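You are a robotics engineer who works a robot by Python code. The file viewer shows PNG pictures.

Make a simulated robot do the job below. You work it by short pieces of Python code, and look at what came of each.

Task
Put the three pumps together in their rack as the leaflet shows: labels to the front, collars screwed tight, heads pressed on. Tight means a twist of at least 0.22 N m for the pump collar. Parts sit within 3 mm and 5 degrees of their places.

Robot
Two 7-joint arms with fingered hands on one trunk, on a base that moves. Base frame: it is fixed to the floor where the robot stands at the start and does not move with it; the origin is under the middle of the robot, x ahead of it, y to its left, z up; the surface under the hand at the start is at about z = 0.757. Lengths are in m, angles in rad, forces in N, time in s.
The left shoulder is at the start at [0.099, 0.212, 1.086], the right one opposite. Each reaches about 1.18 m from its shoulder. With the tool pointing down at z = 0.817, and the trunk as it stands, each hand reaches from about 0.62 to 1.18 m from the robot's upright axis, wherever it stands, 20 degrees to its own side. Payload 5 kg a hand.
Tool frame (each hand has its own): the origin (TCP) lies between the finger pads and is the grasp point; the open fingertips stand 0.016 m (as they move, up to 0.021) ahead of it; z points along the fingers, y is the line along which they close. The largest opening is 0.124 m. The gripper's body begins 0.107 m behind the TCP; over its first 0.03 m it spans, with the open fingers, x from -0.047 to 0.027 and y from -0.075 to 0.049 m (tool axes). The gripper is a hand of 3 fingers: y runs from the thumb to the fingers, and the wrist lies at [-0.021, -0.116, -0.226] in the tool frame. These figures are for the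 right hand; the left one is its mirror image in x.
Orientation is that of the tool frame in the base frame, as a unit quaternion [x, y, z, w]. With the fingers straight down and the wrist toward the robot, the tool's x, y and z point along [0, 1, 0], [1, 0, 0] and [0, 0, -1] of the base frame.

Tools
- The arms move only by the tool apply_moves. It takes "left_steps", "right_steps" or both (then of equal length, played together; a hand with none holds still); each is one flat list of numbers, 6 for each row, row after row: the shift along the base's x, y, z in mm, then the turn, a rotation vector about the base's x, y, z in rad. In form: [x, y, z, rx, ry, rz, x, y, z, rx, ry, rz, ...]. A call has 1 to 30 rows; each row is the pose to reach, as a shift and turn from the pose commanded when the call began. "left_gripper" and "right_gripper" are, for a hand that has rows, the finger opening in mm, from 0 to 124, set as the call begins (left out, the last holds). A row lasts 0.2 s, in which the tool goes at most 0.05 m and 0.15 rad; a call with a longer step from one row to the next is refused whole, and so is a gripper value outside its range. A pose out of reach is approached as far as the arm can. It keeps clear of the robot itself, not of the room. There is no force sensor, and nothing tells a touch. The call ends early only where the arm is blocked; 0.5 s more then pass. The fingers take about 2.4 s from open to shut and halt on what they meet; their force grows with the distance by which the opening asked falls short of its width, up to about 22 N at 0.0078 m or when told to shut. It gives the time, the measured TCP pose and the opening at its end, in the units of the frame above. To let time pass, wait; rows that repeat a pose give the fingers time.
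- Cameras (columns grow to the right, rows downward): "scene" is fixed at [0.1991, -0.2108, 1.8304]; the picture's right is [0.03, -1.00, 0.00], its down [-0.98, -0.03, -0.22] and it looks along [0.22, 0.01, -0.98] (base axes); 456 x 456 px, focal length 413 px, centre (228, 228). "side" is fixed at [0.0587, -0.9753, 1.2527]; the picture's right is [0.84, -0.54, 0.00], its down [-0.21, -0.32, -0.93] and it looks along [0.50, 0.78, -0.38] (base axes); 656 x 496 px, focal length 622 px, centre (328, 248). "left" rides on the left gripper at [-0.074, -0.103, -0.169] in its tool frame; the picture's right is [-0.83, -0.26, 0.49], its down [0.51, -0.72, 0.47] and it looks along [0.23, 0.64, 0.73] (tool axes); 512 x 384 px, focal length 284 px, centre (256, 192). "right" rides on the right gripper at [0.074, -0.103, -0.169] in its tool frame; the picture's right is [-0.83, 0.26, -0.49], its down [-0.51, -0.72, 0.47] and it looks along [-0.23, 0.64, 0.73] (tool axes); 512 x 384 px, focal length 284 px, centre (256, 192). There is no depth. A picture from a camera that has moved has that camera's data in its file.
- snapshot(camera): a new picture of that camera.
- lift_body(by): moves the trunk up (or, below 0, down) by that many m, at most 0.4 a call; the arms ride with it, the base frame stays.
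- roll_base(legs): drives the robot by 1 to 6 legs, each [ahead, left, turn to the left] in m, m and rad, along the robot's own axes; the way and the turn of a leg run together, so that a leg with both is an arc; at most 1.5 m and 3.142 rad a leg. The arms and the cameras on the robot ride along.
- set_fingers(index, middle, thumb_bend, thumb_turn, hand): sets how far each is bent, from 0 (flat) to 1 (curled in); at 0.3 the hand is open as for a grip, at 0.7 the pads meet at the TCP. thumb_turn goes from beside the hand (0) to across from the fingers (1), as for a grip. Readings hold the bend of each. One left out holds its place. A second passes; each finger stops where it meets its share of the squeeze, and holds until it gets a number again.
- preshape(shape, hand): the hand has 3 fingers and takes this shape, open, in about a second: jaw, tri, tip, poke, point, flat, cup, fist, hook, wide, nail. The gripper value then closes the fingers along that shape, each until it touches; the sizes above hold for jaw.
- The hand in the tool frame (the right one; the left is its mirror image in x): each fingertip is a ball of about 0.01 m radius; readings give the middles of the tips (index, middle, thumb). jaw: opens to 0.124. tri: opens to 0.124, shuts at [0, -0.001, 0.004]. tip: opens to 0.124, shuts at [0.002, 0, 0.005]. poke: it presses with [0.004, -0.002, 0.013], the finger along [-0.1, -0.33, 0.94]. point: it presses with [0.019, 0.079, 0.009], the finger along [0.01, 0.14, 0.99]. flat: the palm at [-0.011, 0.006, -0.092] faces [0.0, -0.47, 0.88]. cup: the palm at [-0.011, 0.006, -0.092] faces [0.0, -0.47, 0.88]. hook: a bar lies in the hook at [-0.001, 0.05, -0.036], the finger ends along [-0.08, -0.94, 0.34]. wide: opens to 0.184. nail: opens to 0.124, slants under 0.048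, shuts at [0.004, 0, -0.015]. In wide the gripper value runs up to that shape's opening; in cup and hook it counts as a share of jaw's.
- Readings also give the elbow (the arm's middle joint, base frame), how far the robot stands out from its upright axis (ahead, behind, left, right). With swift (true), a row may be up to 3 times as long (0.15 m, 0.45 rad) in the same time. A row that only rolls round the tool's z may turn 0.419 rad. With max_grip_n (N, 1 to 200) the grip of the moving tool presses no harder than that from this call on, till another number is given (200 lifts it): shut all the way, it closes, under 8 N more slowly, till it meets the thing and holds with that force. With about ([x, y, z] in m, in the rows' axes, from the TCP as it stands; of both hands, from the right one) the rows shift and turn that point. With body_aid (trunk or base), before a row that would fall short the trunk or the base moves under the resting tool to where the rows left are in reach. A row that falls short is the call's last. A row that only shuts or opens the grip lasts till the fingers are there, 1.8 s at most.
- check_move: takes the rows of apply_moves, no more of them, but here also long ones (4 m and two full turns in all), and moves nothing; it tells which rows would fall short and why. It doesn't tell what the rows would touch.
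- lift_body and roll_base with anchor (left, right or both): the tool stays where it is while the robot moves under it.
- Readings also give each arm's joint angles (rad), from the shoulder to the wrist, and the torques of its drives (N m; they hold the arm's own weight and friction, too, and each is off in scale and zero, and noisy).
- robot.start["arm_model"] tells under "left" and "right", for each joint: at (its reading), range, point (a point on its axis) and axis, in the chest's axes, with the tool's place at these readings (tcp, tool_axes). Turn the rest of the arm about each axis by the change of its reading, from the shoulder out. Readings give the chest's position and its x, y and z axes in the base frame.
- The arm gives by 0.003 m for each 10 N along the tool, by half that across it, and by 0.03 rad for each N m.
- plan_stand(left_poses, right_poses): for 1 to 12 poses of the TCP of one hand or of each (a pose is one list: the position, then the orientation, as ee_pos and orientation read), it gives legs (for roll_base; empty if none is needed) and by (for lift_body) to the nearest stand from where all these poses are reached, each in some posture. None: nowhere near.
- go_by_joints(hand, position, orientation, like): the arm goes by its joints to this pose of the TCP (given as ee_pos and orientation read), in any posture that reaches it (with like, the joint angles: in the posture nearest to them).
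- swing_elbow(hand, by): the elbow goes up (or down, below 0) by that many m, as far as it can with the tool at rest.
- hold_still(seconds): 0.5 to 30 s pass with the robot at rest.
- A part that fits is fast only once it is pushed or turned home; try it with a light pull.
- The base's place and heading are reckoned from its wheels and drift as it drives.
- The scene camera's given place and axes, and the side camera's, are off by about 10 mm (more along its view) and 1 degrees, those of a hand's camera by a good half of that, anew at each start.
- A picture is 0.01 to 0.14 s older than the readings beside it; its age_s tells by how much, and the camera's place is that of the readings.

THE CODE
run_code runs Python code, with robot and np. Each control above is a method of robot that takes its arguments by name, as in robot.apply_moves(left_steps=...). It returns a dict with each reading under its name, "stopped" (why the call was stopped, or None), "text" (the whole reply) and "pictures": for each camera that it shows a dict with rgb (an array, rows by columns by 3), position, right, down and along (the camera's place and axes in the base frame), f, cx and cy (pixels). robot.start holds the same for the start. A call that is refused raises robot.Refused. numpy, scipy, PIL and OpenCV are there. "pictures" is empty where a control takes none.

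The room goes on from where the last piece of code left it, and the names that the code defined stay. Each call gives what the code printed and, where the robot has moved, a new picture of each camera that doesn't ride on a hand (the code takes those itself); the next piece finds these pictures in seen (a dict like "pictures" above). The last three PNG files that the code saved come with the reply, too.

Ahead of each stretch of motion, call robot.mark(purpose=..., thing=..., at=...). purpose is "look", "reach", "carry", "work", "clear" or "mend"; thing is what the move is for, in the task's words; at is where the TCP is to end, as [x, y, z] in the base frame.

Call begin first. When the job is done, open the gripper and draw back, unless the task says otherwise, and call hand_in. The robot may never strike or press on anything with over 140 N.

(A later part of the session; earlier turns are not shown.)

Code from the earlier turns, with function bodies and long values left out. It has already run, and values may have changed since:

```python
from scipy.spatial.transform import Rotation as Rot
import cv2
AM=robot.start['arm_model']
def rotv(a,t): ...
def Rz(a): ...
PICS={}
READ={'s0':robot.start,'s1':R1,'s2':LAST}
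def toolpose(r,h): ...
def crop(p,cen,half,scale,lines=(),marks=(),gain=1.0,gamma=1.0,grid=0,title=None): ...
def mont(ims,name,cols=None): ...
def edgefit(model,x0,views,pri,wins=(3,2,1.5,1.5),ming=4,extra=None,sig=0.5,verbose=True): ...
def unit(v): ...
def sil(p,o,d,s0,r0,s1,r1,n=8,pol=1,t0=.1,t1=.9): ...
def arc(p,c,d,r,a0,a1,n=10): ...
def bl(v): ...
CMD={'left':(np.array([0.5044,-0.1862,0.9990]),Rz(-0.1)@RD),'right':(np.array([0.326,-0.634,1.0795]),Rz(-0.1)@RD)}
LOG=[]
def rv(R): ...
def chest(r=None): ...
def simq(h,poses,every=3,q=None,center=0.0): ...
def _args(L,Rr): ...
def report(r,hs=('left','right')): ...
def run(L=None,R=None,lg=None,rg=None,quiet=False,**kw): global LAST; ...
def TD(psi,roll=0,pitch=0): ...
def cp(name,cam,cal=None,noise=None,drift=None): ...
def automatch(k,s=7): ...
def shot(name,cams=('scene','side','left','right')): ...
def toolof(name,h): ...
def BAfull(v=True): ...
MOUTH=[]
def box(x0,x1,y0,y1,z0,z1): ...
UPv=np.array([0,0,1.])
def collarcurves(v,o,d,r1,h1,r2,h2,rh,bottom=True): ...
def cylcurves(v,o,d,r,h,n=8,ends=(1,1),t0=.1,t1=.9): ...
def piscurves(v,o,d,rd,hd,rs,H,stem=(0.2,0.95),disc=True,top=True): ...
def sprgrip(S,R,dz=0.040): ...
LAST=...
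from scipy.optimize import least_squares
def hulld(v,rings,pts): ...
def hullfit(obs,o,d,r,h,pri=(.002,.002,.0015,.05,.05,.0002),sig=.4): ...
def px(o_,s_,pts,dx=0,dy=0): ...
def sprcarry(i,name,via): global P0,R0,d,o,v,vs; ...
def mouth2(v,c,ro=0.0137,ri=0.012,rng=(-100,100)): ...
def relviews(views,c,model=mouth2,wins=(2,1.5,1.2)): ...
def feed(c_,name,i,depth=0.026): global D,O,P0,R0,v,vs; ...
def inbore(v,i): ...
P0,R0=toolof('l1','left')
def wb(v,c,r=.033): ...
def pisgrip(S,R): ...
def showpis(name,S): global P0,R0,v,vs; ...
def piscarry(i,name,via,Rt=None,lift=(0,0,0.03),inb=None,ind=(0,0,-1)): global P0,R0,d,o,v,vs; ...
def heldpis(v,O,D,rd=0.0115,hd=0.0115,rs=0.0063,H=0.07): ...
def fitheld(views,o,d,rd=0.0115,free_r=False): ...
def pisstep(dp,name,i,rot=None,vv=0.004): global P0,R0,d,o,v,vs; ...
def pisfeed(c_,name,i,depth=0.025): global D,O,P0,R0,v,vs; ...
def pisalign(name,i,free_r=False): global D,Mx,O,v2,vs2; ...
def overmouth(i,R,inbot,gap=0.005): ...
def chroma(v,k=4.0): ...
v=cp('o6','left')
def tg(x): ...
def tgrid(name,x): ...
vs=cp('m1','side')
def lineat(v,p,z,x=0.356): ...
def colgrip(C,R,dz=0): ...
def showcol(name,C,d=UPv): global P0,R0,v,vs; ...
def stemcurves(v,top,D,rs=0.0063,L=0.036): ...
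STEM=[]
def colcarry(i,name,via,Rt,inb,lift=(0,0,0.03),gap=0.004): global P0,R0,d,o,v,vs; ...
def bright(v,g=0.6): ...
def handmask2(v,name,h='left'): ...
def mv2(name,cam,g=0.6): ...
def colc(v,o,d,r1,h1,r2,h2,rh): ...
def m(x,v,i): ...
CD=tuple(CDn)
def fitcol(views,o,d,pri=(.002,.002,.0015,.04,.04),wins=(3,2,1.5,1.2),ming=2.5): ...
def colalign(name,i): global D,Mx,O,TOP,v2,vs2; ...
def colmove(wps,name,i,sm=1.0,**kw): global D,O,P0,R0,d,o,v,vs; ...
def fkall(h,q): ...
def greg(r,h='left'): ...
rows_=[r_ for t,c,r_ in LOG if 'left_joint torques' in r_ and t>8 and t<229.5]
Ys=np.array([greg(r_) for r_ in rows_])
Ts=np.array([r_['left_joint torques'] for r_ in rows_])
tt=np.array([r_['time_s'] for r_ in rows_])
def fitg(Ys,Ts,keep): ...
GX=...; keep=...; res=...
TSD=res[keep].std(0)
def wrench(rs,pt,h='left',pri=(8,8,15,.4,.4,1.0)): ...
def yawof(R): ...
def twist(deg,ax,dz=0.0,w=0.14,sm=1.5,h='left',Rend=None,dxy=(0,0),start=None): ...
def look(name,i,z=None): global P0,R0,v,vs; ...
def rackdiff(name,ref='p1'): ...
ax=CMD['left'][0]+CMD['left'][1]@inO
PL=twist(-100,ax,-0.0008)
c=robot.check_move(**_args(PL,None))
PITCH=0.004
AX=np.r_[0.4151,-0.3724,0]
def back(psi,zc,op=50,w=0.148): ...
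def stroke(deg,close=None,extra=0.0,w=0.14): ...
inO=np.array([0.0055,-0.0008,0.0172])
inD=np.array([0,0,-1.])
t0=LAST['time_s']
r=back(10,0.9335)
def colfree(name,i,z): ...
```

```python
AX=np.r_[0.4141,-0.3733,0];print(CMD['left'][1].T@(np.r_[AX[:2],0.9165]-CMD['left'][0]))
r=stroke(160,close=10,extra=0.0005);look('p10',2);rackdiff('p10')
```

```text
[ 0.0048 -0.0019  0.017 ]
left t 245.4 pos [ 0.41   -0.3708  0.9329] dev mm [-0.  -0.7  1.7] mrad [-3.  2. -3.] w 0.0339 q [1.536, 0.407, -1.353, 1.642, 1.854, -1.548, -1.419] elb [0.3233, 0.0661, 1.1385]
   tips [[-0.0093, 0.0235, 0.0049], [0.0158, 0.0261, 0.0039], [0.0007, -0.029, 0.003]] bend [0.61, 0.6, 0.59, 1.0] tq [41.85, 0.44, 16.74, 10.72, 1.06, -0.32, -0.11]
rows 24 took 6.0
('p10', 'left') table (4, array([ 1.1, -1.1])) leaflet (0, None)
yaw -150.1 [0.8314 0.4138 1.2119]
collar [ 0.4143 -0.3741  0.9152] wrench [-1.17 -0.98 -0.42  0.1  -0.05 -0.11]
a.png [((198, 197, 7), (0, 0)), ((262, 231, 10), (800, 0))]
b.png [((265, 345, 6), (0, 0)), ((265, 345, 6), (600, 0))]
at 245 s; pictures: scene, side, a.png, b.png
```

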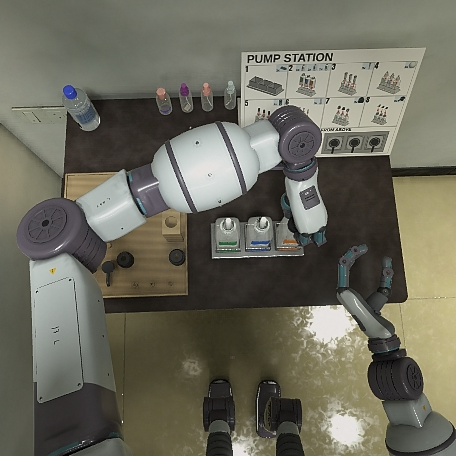

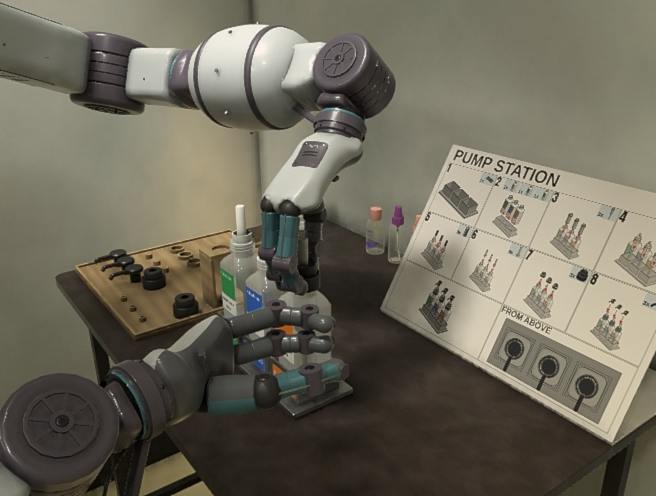

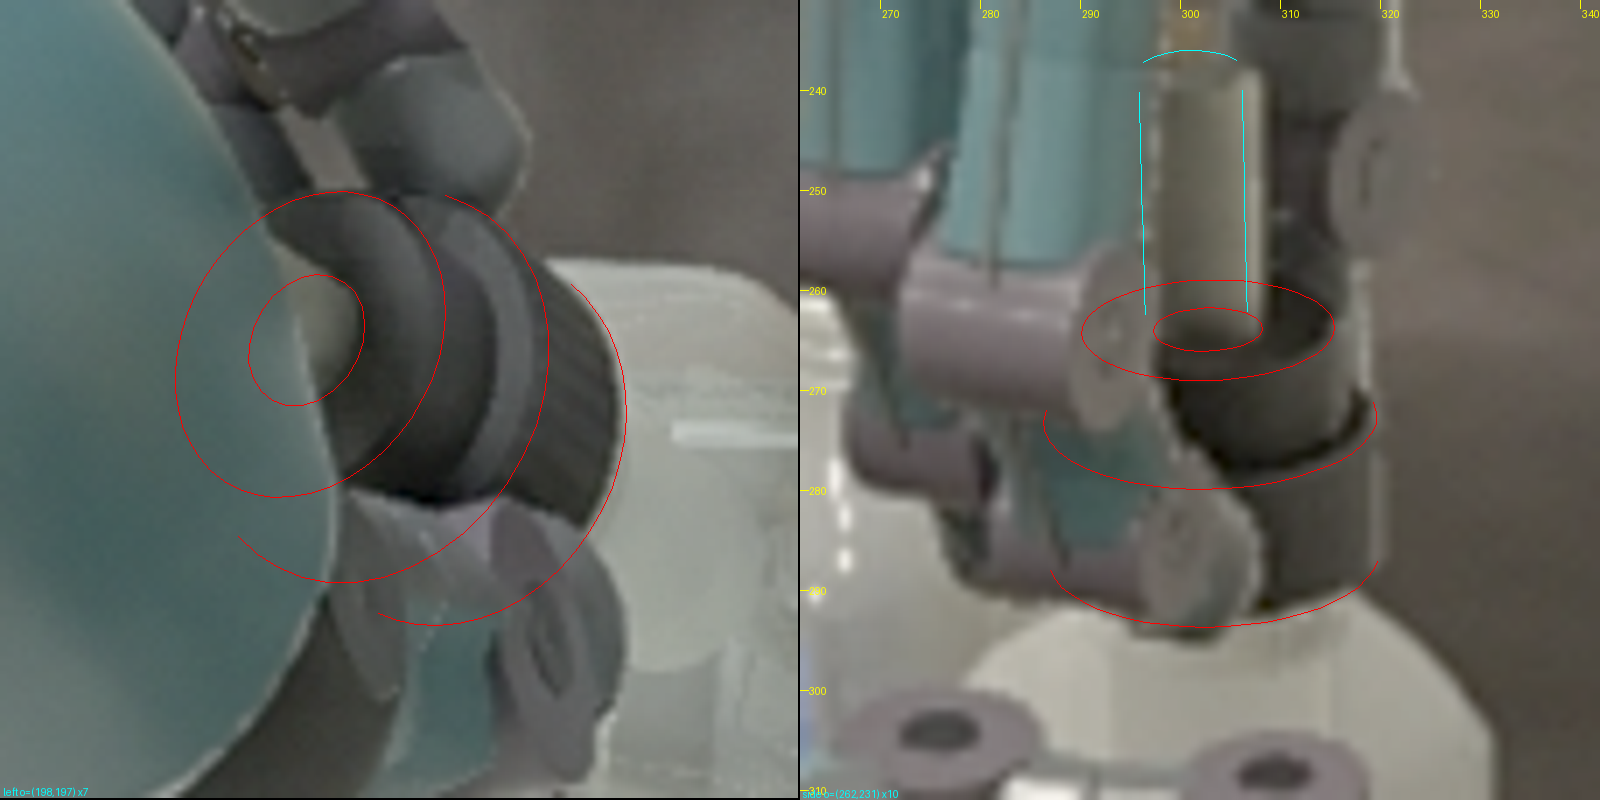

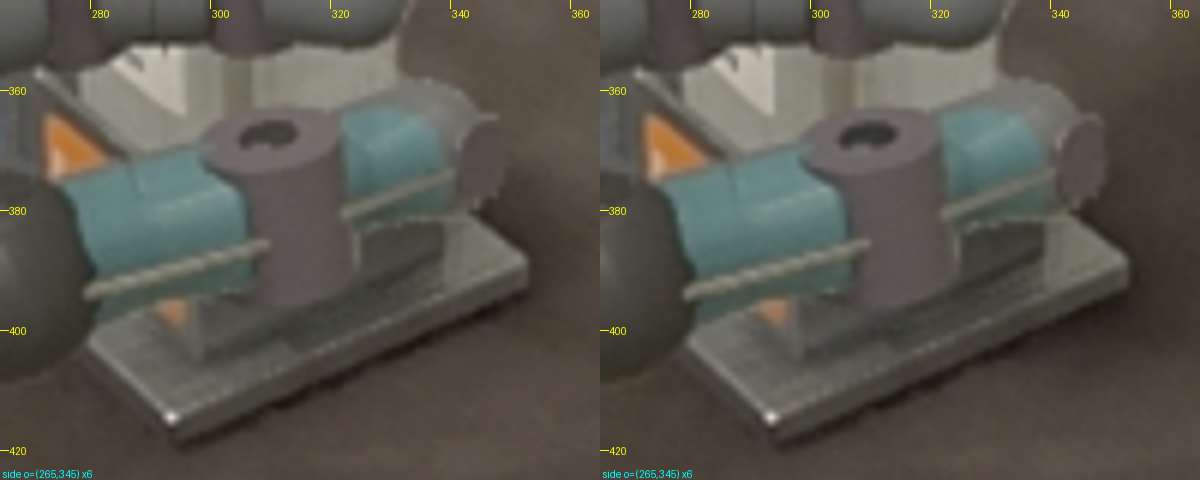

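```python
inO=np.array([0.0048,-0.0015,0.0170])
t0=LAST['time_s'];r=back(10,CMD['left'][0][2]);report(r,['left']);print(r['time_s']-t0)
look('p11',2);x=colfree('p11',2,0.9158)
```

```text
left t 251.2 pos [ 0.4176 -0.377   0.9334] dev mm [1.2 0.8 2.2] mrad [-8. -4.  2.] w 0.0493 q [1.262, 0.365, -1.264, 2.129, 0.353, -1.941, 1.508] elb [0.2718, 0.0486, 1.028]
   tips [[-0.0087, 0.0339, 0.0047], [0.0161, 0.0356, 0.0052], [0.0, -0.0364, 0.0037]] bend [0.54, 0.54, 0.54, 1.0] tq [35.18, -0.9, 13.54, 12.37, -1.47, -0.16, -0.08]
5.799999999999983
('p11', 'left') table (16, array([-0.9, -1.9])) leaflet (39, array([-0.3, -2.7]))
yaw 10.1 [0.9764 0.6679 1.6219]
collar [ 0.4151 -0.3728  0.9158] wrench [ 0.97 -2.14  0.24  0.48  0.33  0.24]
a.png [((199, 197, 7), (0, 0)), ((262, 231, 10), (800, 0))]
fit [(39, 78, 0.29), (49, 78, 0.19)]
collar [ 0.4144 -0.3718  0.9158  0.0011 -0.0091] [0.21 0.14 0.21 7.27 6.02]
b.png [((196, 197, 7), (0, 0)), ((269, 241, 12), (798, 0))]
at 251 s; pictures: scene, side, a.png, b.png
```

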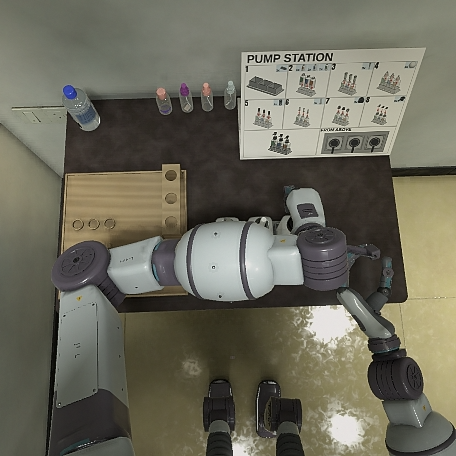

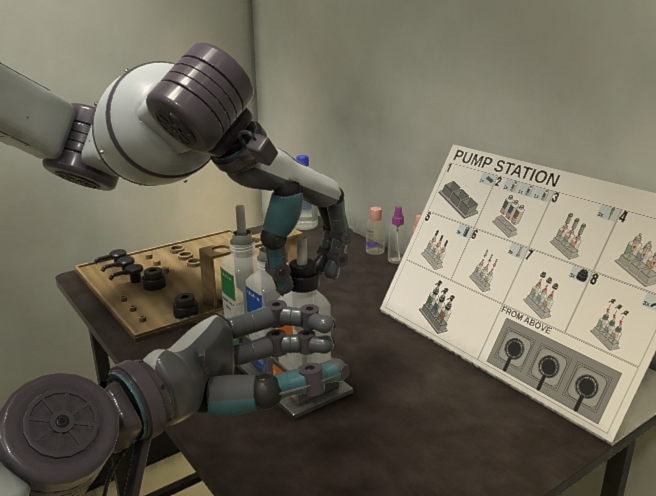

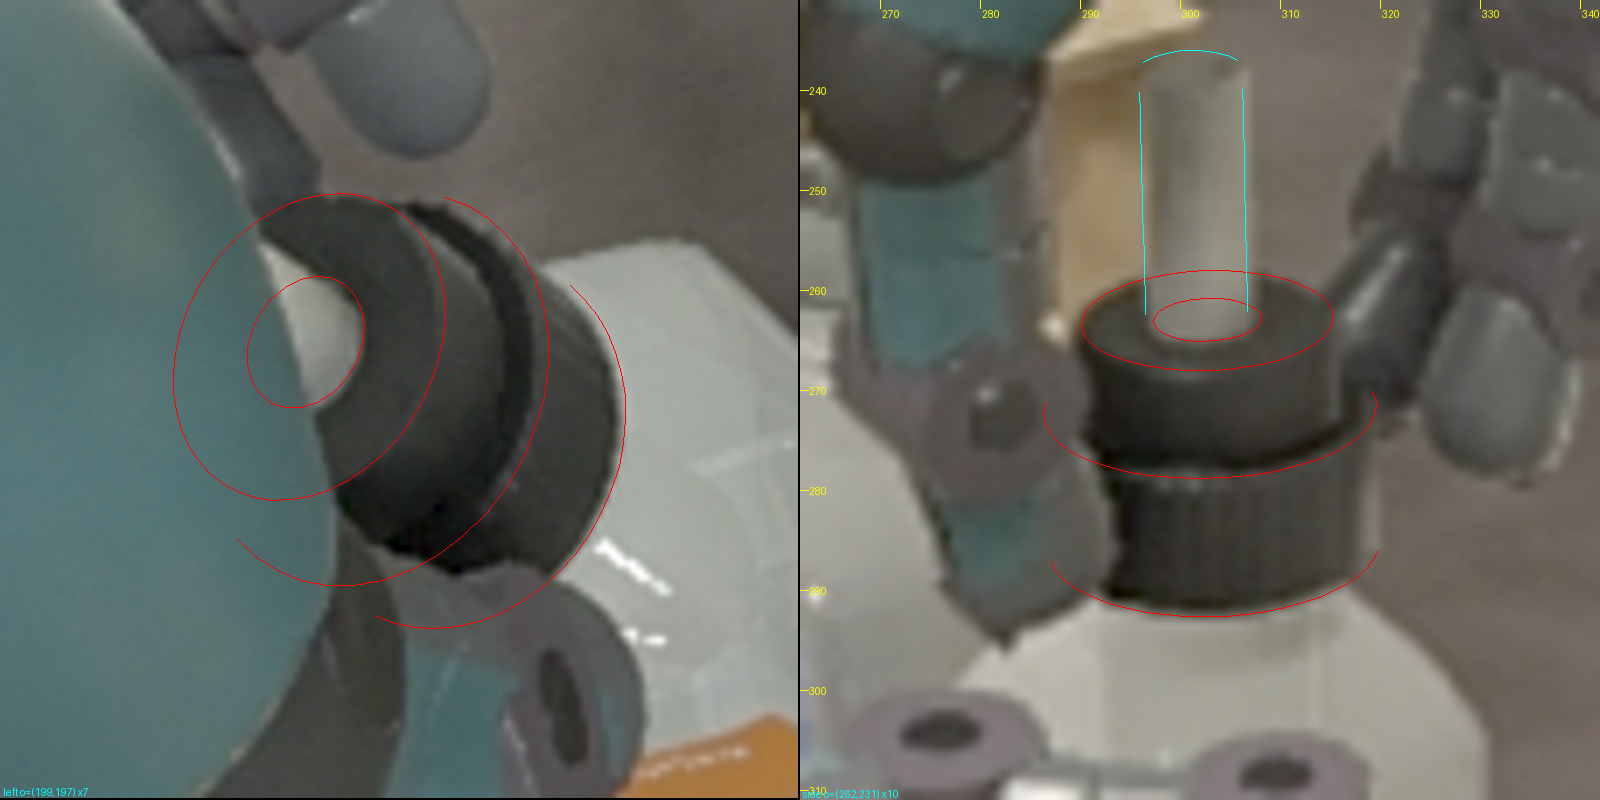

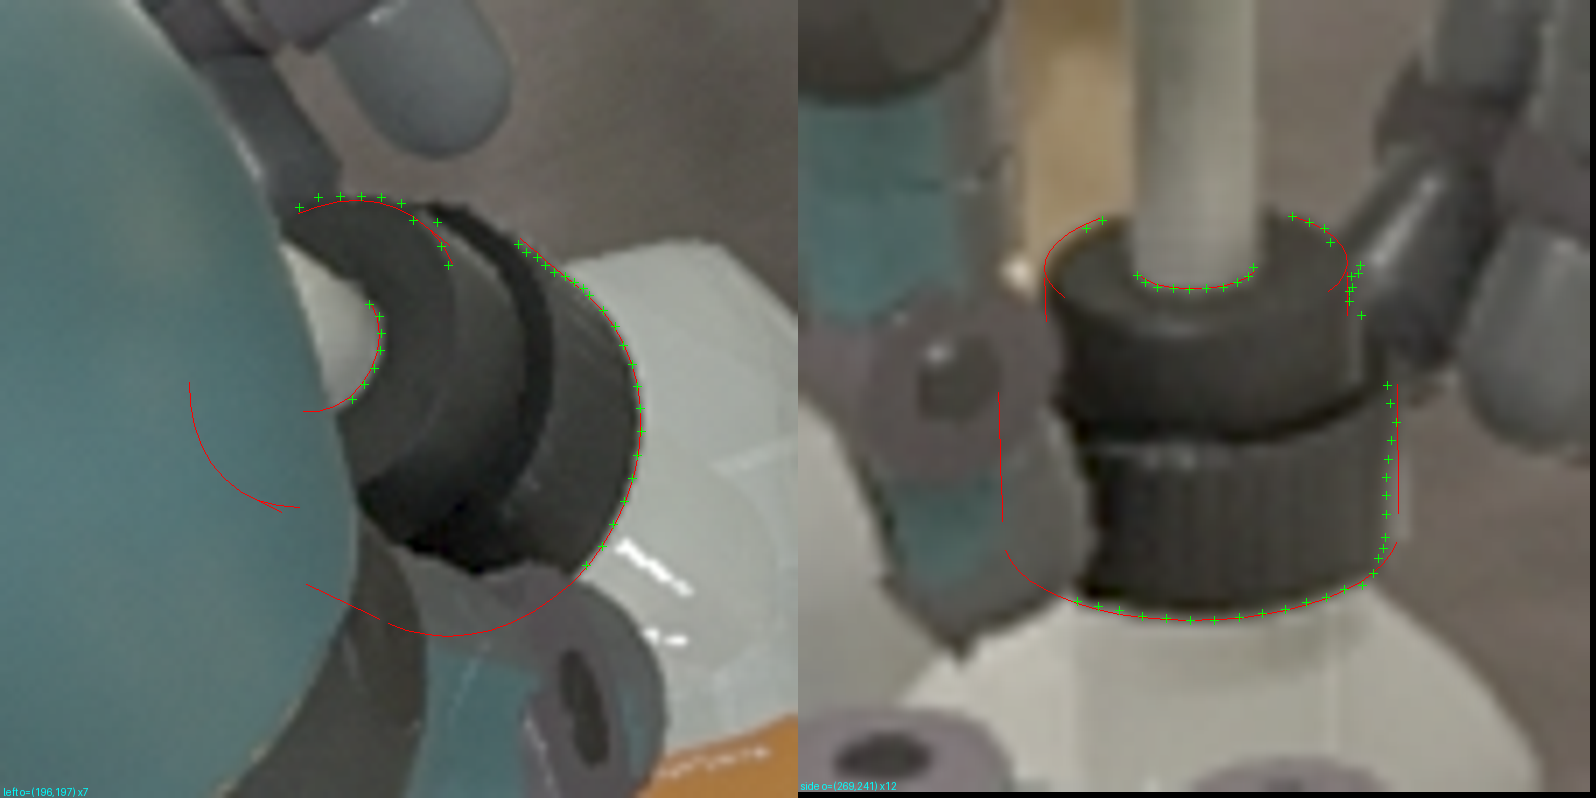

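```python
PITCH=0.0043
FREE=[r_ for r_,k in zip(rows_,keep) if k]+[READ['p9'],READ['p11']]
def refit():
    global GX
    Y=np.array([greg(r_) for r_ in FREE]);T_=np.array([r_['left_joint torques'] for r_ in FREE]);GX,res=fitg(Y,T_,np.ones(len(Y),bool));return res
print(refit()[-2:])
def g8(v):return cv2.cvtColor(v['rgb'],cv2.COLOR_RGB2GRAY).astype(np.float32)
RACK0=g8(cp('p1','side'))
def rackshift():
    a=g8(robot.snapshot(camera='side')['pictures']['side']);out=[]
    for (x0,y0,x1,y1) in((280,404,310,424),(338,380,358,400)):
        m_=cv2.matchTemplate(a[y0-12:y1+12,x0-12:x1+12],RACK0[y0:y1,x0:x1],cv2.TM_CCOEFF_NORMED);j,i=np.unravel_index(m_.argmax(),m_.shape)
        f=lambda a_,b_,c_:0.5*(a_-c_)/(a_-2*b_+c_)
        out+=[i-12+(f(*m_[j,i-1:i+2]) if 0<i<24 else 0),j-12+(f(*m_[j-1:j+2,i]) if 0<j<24 else 0)]
    return np.round(out,2)
def load(rs=None):
    rs=rs or [LAST];p,R_=toolpose(rs[-1],'left');w_,s_=wrench(rs,p+R_@(inO-[0,0,0.012]));return w_,s_
def turn(steps,close=None,lim=0.27):
    for k,dg in enumerate(steps):
        r=stroke(dg,close=close if k==0 else None);w_,s_=load();rk=rackshift()
        print('yaw',round(yawof(CMD['left'][1])),'load',np.round(w_,2),'rack',rk)
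        if r['stopped'] or w_[5]<-lim or np.abs(rk).max()>0.6:print('halt');return False
    return True
ok=turn([95,35,30],close=10);look('p12',2)
```

```text
[[ 0.5917 -0.5765 -0.5695 -0.2561 -0.0165  0.0913 -0.0117]
 [ 0.4392 -0.8534 -0.0736 -0.6601  0.0816 -0.0177 -0.0118]]
left t 255.4 pos [ 0.4095 -0.3741  0.9316] dev mm [0.1 1.1 1.5] mrad [ 2. -4. -1.] w 0.0337 q [1.48, 0.623, -1.368, 1.984, 1.33, -1.016, -0.204] elb [0.2736, 0.1584, 1.1357]
   tips [[-0.0081, 0.0247, 0.0039], [0.0165, 0.0269, 0.0046], [-0.0007, -0.028, 0.0022]] bend [0.61, 0.59, 0.59, 1.0] tq [38.31, 3.0, 16.52, 10.53, 0.17, 0.83, 0.03]
rows 16 took 4.2
yaw -85 load [ 0.34 -1.59  0.33  0.38  0.26 -0.07] rack [-0.01  0.    0.06  0.03]
left t 257.0 pos [ 0.4096 -0.3712  0.9301] dev mm [0.4 1.  0.4] mrad [-4. -1.  2.] w 0.0328 q [1.513, 0.531, -1.358, 1.792, 1.735, -1.232, -0.951] elb [0.3022, 0.1239, 1.1362]
   tips [[-0.0081, 0.0247, 0.0039], [0.0165, 0.0269, 0.0046], [0.0002, -0.0274, 0.0038]] bend [0.61, 0.59, 0.59, 1.0] tq [41.24, 2.31, 17.27, 9.99, 0.84, 0.19, -0.08]
rows 6 took 1.6
yaw -120 load [ 0.83 -0.71  0.7   0.2   0.29 -0.23] rack [-0.   -0.    0.07  0.04]
left t 258.6 pos [ 0.4106 -0.3696  0.9311] dev mm [0.2 0.3 1.8] mrad [-5. -1. -2.] w 0.0328 q [1.564, 0.414, -1.393, 1.644, 1.876, -1.517, -1.429] elb [0.3284, 0.0704, 1.1472]
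   tips [[-0.0091, 0.0242, 0.0047], [0.0165, 0.0269, 0.0046], [0.0002, -0.0274, 0.0038]] bend [0.61, 0.59, 0.59, 1.0] tq [43.21, 0.48, 16.44, 9.33, 0.9, -0.33, -0.01]
rows 6 took 1.6
yaw -150 load [ 0.8  -1.59 -0.32  0.38  0.26 -0.17] rack [-0.01  0.    0.07  0.01]
('p12', 'left') table (3, array([-0.5, -2. ])) leaflet (0, None)
yaw -150.1 [0.8009 0.5435 0.9917]
collar [ 0.4149 -0.3729  0.9133] wrench [ 0.8  -1.59 -0.32  0.38  0.26 -0.17]
a.png [((199, 197, 7), (0, 0)), ((262, 231, 10), (800, 0))]
at 259 s; pictures: scene, side, a.png
```

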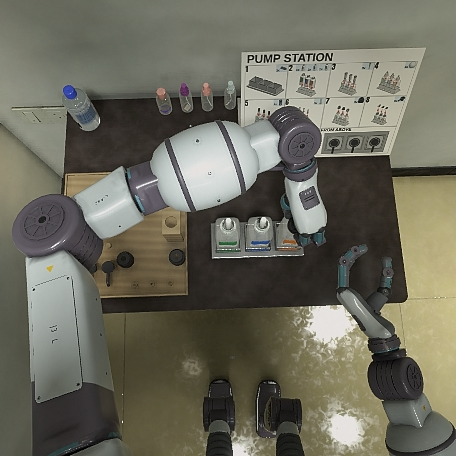

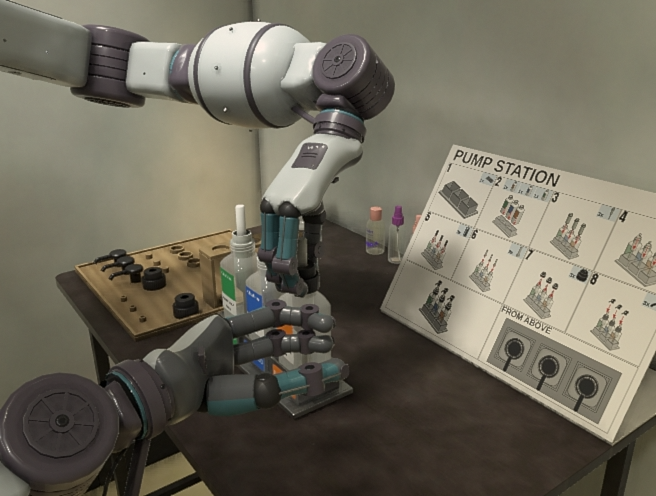

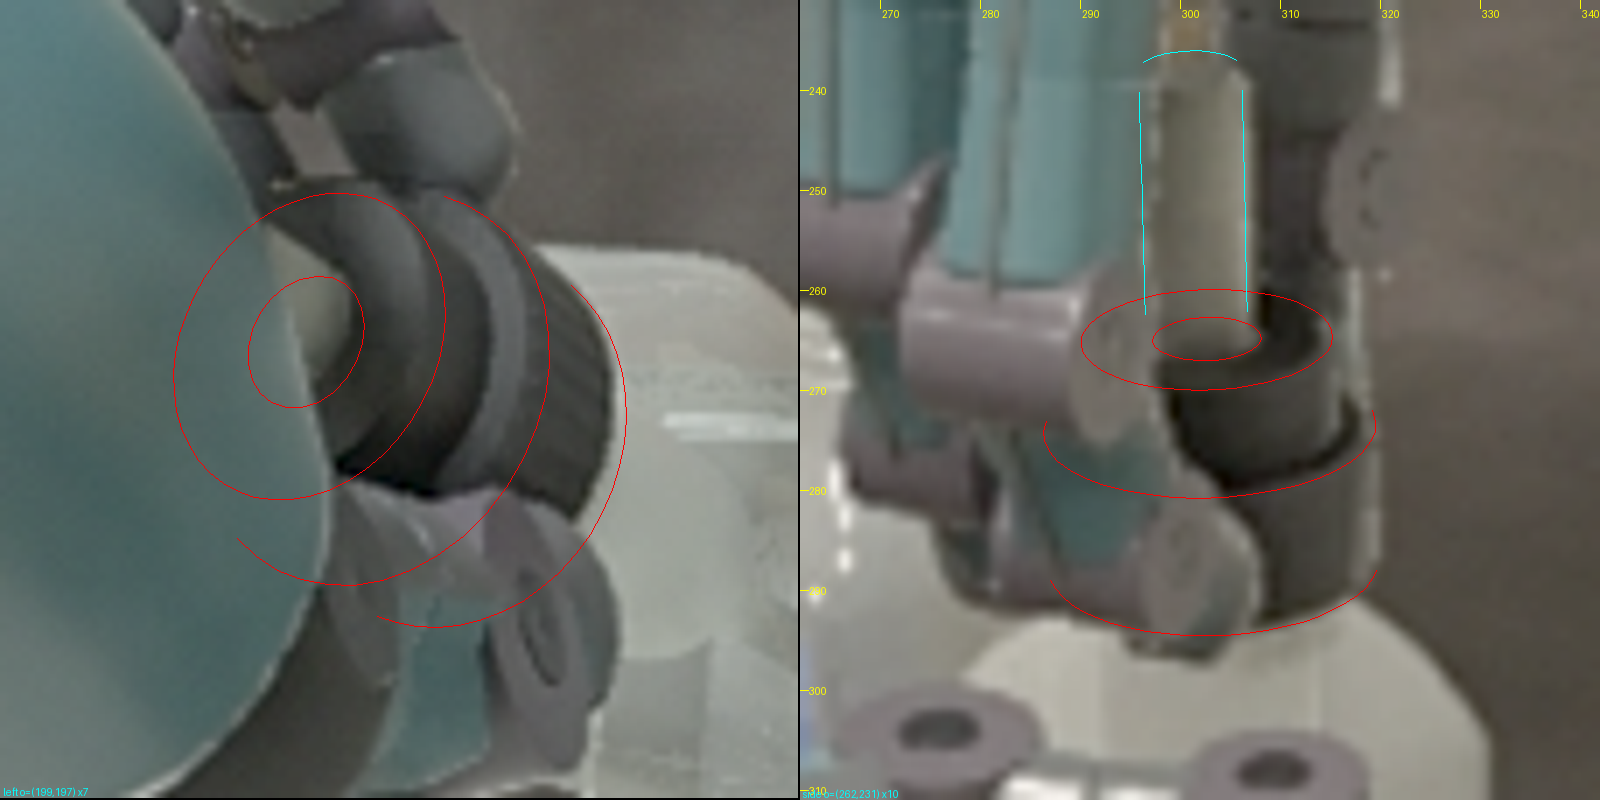

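```python
import inspect
print(CMD['left'][0], yawof(CMD['left'][1]))
print(LAST['text'])
```

```text
[ 0.4104 -0.3699  0.9293] -149.99999999999997
time_s: 258.6
left_ee_pos: [0.4106, -0.3696, 0.9311]
left_orientation: [0.866, -0.501, 0.002, 0.002]
left_gripper_width: 0.0328
left_shape: jaw
left_bend: [0.61, 0.59, 0.59, 1.0]
left_fingertips: [[-0.0091, 0.0242, 0.0047], [0.0165, 0.0269, 0.0046], [0.0002, -0.0274, 0.0038]]
left_joint angles: [1.564, 0.414, -1.393, 1.644, 1.876, -1.517, -1.429]
left_joint torques: [43.21, 0.48, 16.44, 9.33, 0.9, -0.33, -0.01]
left_elbow: [0.3284, 0.0704, 1.1472]
right_ee_pos: [0.3402, -0.5399, 0.9294]
right_orientation: [0.135, 0.694, -0.134, 0.694]
right_gripper_width: 0.0402
right_shape: jaw
right_bend: [0.57, 0.57, 0.57, 1.0]
right_fingertips: [[0.0082, 0.0294, 0.0049], [-0.0151, 0.0286, 0.0055], [0.0002, -0.0318, 0.0041]]
right_joint angles: [-0.278, 0.464, -0.093, 2.4, -0.592, -0.169, -0.675]
right_joint torques: [-1.73, 10.02, 6.84, 16.22, -0.12, 1.02, 0.33]
right_elbow: [-0.324, -0.7241, 0.9398]
left joints allow a turn about the tool's z of: [1.92, -3.84]
trunk travel left (down, up): [-0.493, 0.07]
robot x, y, heading: [-0.1491, -0.301, -0.001]
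stands out: [0.74, 0.261, 0.453, 0.507]
chest position: [-0.1165, -0.3008, 1.3119]
chest axes: [[0.9358, -0.0022, -0.3525], [0.0024, 1.0, -0.0001], [0.3525, -0.0007, 0.9358]]
at 259 s; pictures: none, as the robot has not moved
```

```python
r=back(10,CMD['left'][0][2])
print(r['time_s'],r['stopped'],r['left_elbow'],r['left_gripper_width'])
look('k9',2)
x=colfree('k9',2,0.914)
print(rackshift())
```

```text
264.4 None [0.2769, 0.053, 1.0416] 0.0491
('k9', 'left') table (16, array([ 0.1, -1.4])) leaflet (39, array([ 1. , -2.4]))
yaw 10.0 [0.1117 1.4767 1.4222]
collar [ 0.4143 -0.3719  0.9137] wrench [-0.2  -1.27 -0.34  0.36 -0.22  0.15]
a.png [((199, 197, 7), (0, 0)), ((262, 231, 10), (800, 0))]
fit [(38, 78, 0.2), (50, 78, 0.18)]
collar [ 0.4144 -0.3719  0.9141  0.0006 -0.0077] [0.19 0.14 0.2  7.07 5.86]
b.png [((197, 195, 7), (0, 0)), ((269, 243, 12), (798, 0))]
[-0.01  0.02  0.1   0.01]
at 264 s; pictures: scene, side, a.png, b.png
```

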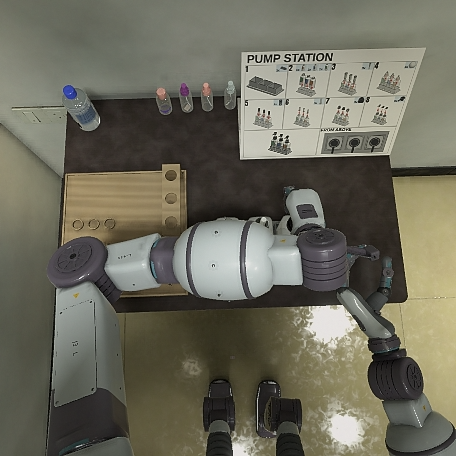

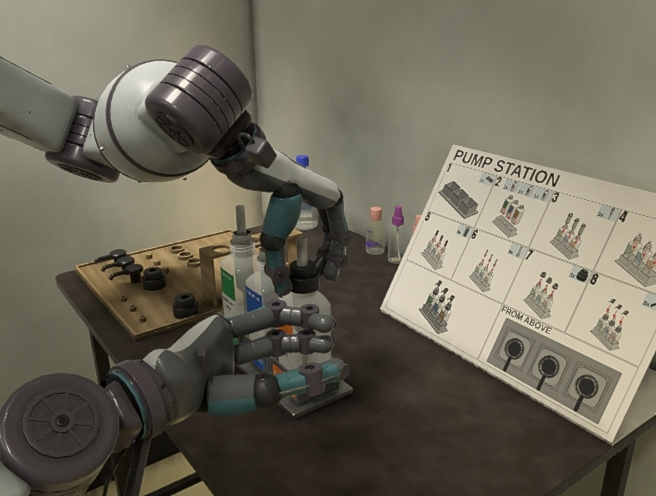

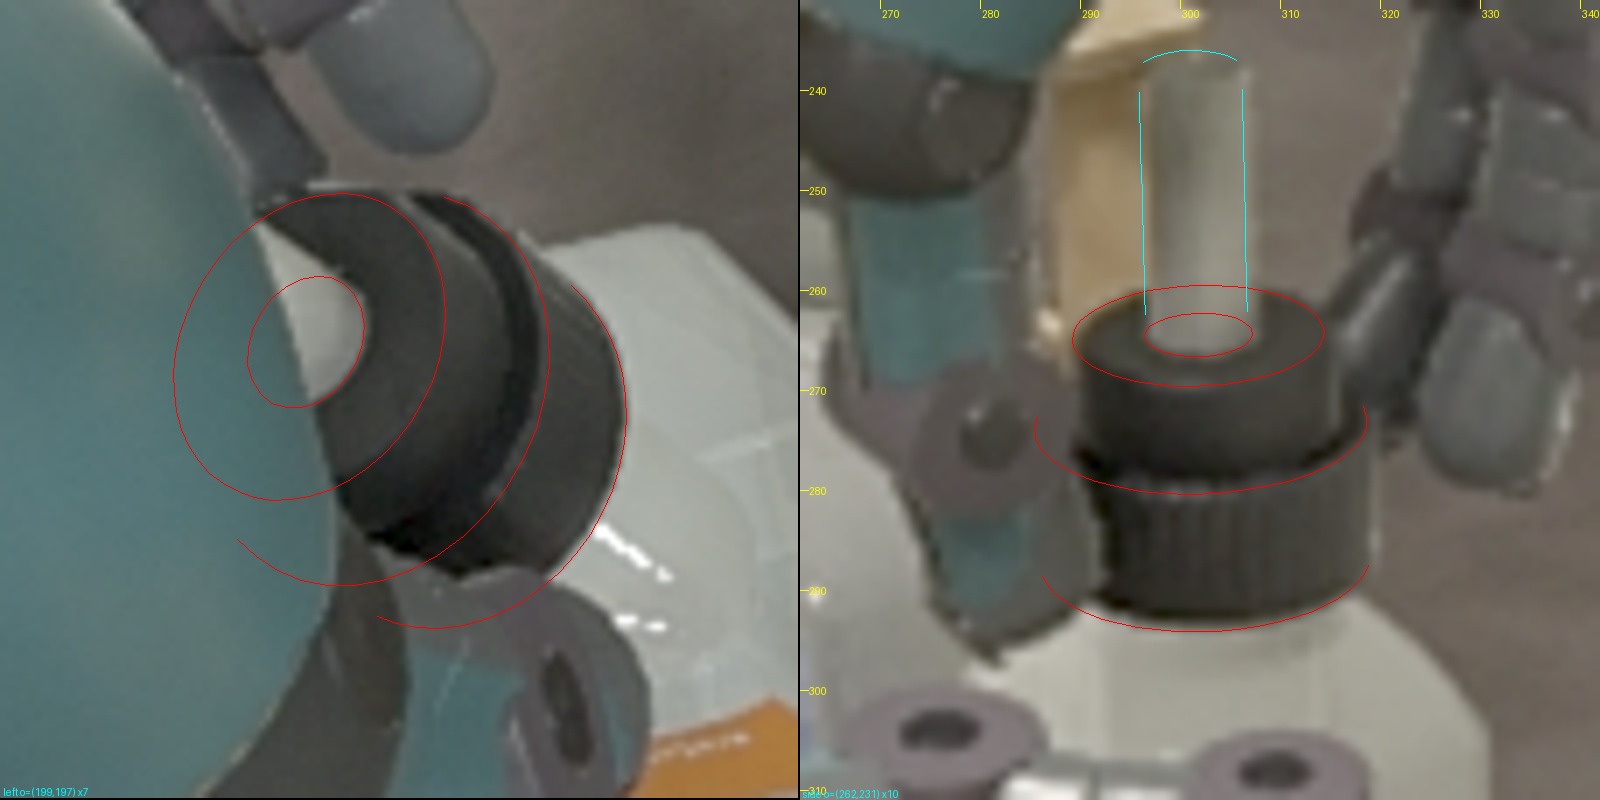

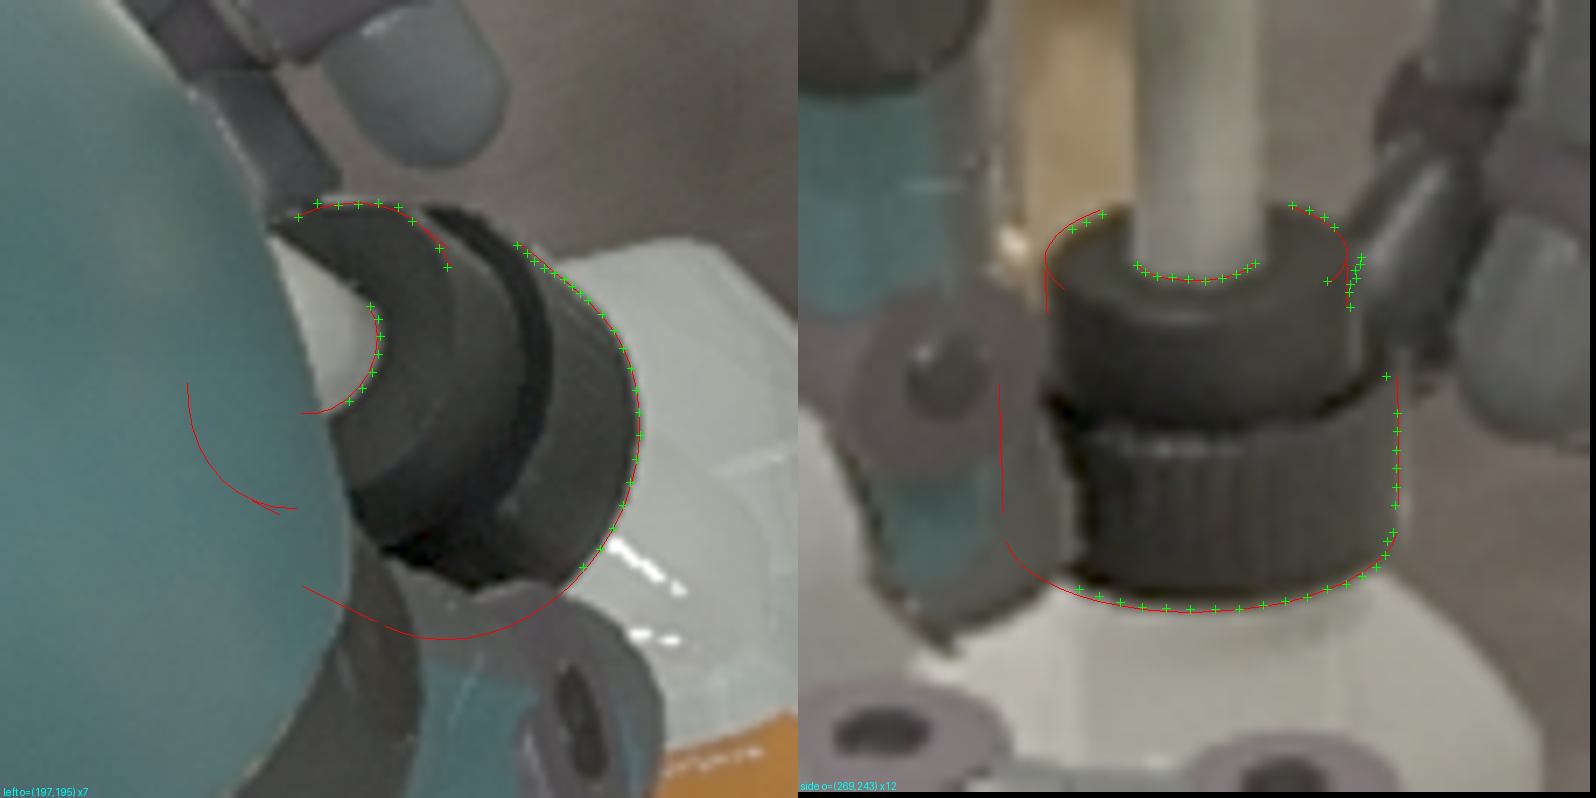

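```python
ok=turn([60,35,35,30],close=10)
print(LAST['left_fingertips'],LAST['left_gripper_width'],LAST['left_joint torques'])
look('k10',2)
```

```text
left t 267.8 pos [ 0.4101 -0.3772  0.9313] dev mm [-1.3  0.3  2.7] mrad [ 2. -6.  4.] w 0.0319 q [1.417, 0.614, -1.358, 2.135, 0.796, -1.169, 0.628] elb [0.2629, 0.1569, 1.1103]
   tips [[-0.0088, 0.0256, 0.0041], [0.0156, 0.0266, 0.0047], [-0.0005, -0.029, 0.0045]] bend [0.6, 0.6, 0.59, 1.0] tq [35.21, 3.8, 16.25, 11.08, -0.93, 1.04, -0.14]
rows 11 took 3.4
yaw -50 load [ 1.15 -0.47 -0.55 -0.17  0.18 -0.25] rack [-0.01  0.    0.04  0.02]
left t 269.4 pos [ 0.4099 -0.3741  0.9307] dev mm [0.5 1.1 2.5] mrad [-2. -4.  1.] w 0.0322 q [1.517, 0.63, -1.414, 1.984, 1.342, -0.981, -0.194] elb [0.2773, 0.1623, 1.1445]
   tips [[-0.0088, 0.0256, 0.0041], [0.0158, 0.0248, 0.0053], [-0.0009, -0.0285, 0.0045]] bend [0.6, 0.6, 0.59, 1.0] tq [37.82, 2.69, 17.0, 10.66, 0.01, 0.74, 0.02]
rows 6 took 1.6
yaw -85 load [-0.58 -1.73  0.26  0.52 -0.04  0.1 ] rack [-0.    0.    0.05  0.03]
left t 271.1 pos [ 0.4091 -0.3713  0.9294] dev mm [-0.1  0.9  1.6] mrad [-1. -4.  2.] w 0.0321 q [1.545, 0.536, -1.398, 1.796, 1.752, -1.204, -0.955] elb [0.3022, 0.1225, 1.149]
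   tips [[-0.0084, 0.0238, 0.0056], [0.0165, 0.0257, 0.0055], [-0.0009, -0.0285, 0.0045]] bend [0.61, 0.59, 0.59, 1.0] tq [41.16, 2.44, 16.2, 9.81, 0.69, 0.11, -0.08]
rows 6 took 1.7
yaw -120 load [ 0.1  -0.58 -0.49  0.2   0.11 -0.14] rack [-0.   -0.    0.07  0.03]
left t 272.8 pos [ 0.4102 -0.3688  0.9304] dev mm [-0.2  1.1  3. ] mrad [-3.  2. -0.] w 0.0315 q [1.573, 0.414, -1.414, 1.639, 1.888, -1.504, -1.436] elb [0.3288, 0.0697, 1.1536]
   tips [[-0.0084, 0.0238, 0.0056], [0.0162, 0.0258, 0.0047], [-0.0009, -0.0285, 0.0045]] bend [0.61, 0.59, 0.59, 1.0] tq [43.92, 0.91, 16.58, 9.45, 0.89, -0.44, -0.16]
rows 6 took 1.7
yaw -150 load [ 0.71 -0.69  0.35  0.2   0.14 -0.24] rack [-0.   -0.    0.06  0.01]
[[-0.0084, 0.0238, 0.0056], [0.0162, 0.0258, 0.0047], [-0.0009, -0.0285, 0.0045]] 0.0315 [43.92, 0.91, 16.58, 9.45, 0.89, -0.44, -0.16]
('k10', 'left') table (4, array([ 0.8, -1.5])) leaflet (0, None)
yaw -150.1 [0.3171 1.0369 1.5523]
collar [ 0.4144 -0.3723  0.912 ] wrench [ 0.71 -0.69  0.35  0.2   0.14 -0.24]
a.png [((199, 197, 7), (0, 0)), ((262, 231, 10), (800, 0))]
at 273 s; pictures: scene, side, a.png
```

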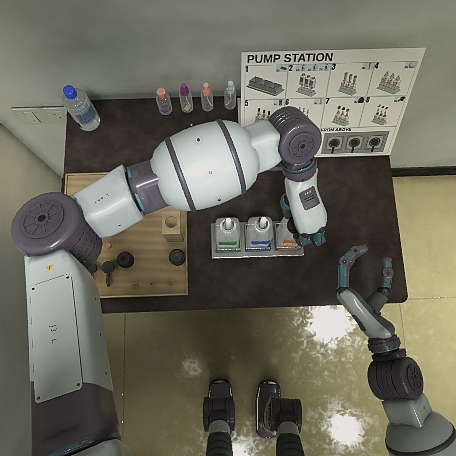

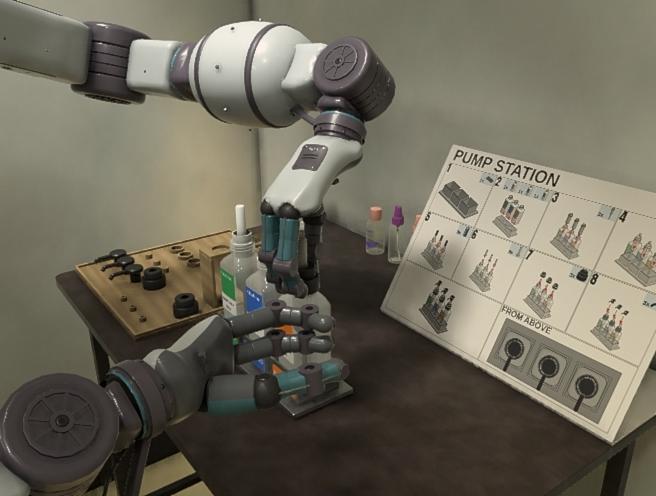

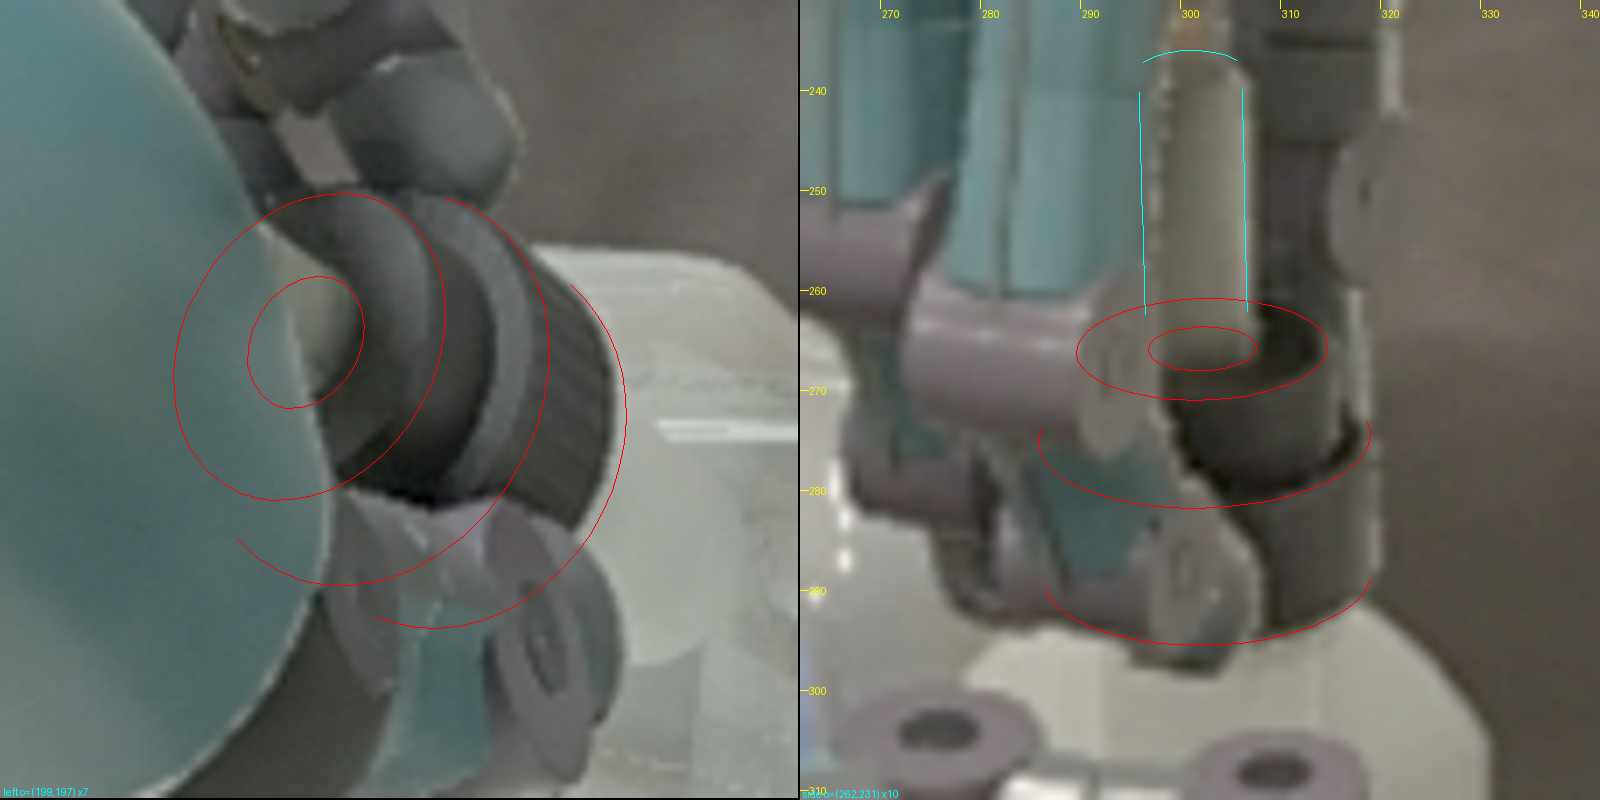

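```python
x=colfree('k10',2,0.914)
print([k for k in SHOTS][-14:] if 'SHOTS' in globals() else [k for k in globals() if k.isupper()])
```

```text
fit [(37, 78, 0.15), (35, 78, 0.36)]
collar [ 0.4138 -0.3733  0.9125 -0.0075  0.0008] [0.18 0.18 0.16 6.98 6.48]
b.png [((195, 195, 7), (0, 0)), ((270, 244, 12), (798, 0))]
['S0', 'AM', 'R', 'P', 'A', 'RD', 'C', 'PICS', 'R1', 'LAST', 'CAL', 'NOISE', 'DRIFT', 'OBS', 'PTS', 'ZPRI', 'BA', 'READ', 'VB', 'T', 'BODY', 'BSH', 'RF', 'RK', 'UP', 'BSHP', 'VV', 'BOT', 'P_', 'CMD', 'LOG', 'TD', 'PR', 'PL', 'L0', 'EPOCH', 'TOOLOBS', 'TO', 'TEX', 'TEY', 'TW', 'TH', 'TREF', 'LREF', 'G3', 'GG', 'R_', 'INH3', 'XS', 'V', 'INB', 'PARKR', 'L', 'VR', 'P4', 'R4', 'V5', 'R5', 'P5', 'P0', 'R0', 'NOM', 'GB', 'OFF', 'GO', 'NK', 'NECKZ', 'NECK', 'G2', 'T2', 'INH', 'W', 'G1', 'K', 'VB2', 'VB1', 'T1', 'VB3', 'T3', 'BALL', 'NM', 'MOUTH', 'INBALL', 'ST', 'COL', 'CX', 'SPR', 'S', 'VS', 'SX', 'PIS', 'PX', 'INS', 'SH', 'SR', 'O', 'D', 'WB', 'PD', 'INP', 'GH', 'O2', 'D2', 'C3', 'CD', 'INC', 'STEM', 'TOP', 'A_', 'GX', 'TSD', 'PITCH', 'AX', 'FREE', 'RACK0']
at 273 s; pictures: b.png
```

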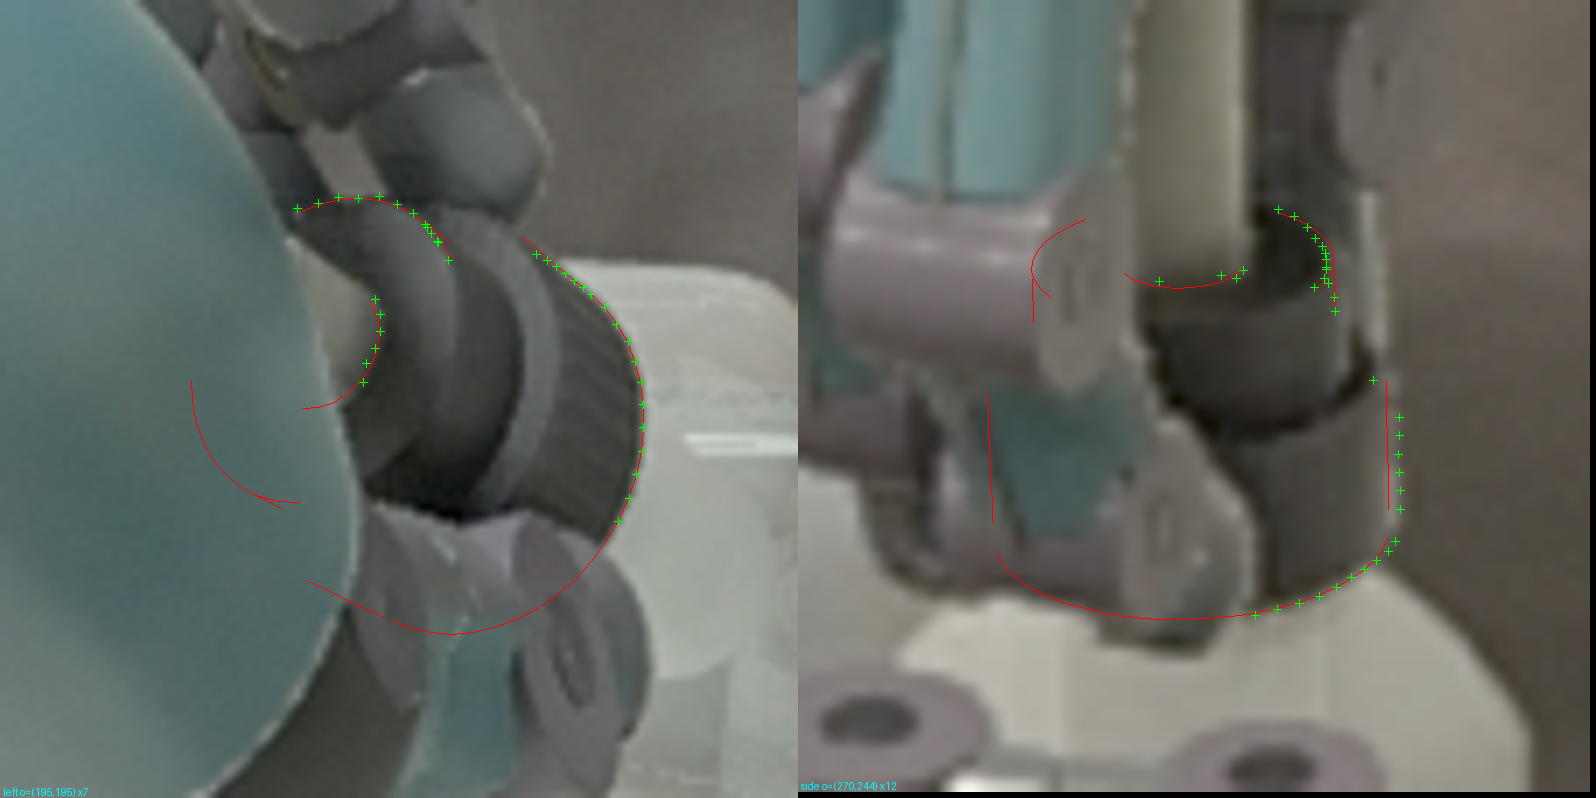

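```python
print([k for k in PICS][-24:])
ks=[k[0] for k in PICS if isinstance(k,tuple) and k[1]=='side'][-5:] if isinstance(list(PICS)[0],tuple) else list(PICS)[-5:]
print(ks)
for k in ks:
    try: print(k, yawof(toolof(k,'left')[1]), toolof(k,'left')[0])
    except Exception as e: print(k,e)
c=np.r_[MOUTH[2][:2],0.925]
mont([crop(cp(k,'side'),c,(28,28),9,gamma=.6,grid=5) for k in ks[-3:]]+[crop(cp(k,'left'),c,(50,50),5,gamma=.5) for k in ks[-3:]],'a.png',3)
```

```text
['n2', 'n3', 'n4', 'n5', 'o1', 'o2', 'o3', 'o4', 'o5', 'o6', 'p1', 'p2', 'p3', 'p4', 'p5', 'p6', 'p7', 'p8', 'p9', 'p10', 'p11', 'p12', 'k9', 'k10']
['p10', 'p11', 'p12', 'k9', 'k10']
p10 -150.08622340538793 [ 0.4109 -0.3697  0.9324]
p11 10.09848015110095 [ 0.4174 -0.3771  0.9329]
p12 -150.12576797130734 [ 0.4112 -0.3694  0.9303]
k9 9.997344692065194 [ 0.4165 -0.3763  0.9307]
k10 -150.0945921077517 [ 0.4107 -0.3689  0.929 ]
a.png [((274, 251, 9), (0, 0)), ((274, 251, 9), (504, 0)), ((274, 251, 9), (1008, 0)), ((208, 204, 5), (0, 504)), ((206, 204, 5), (504, 504)), ((206, 204, 5), (1008, 504))]
at 273 s; pictures: a.png
```

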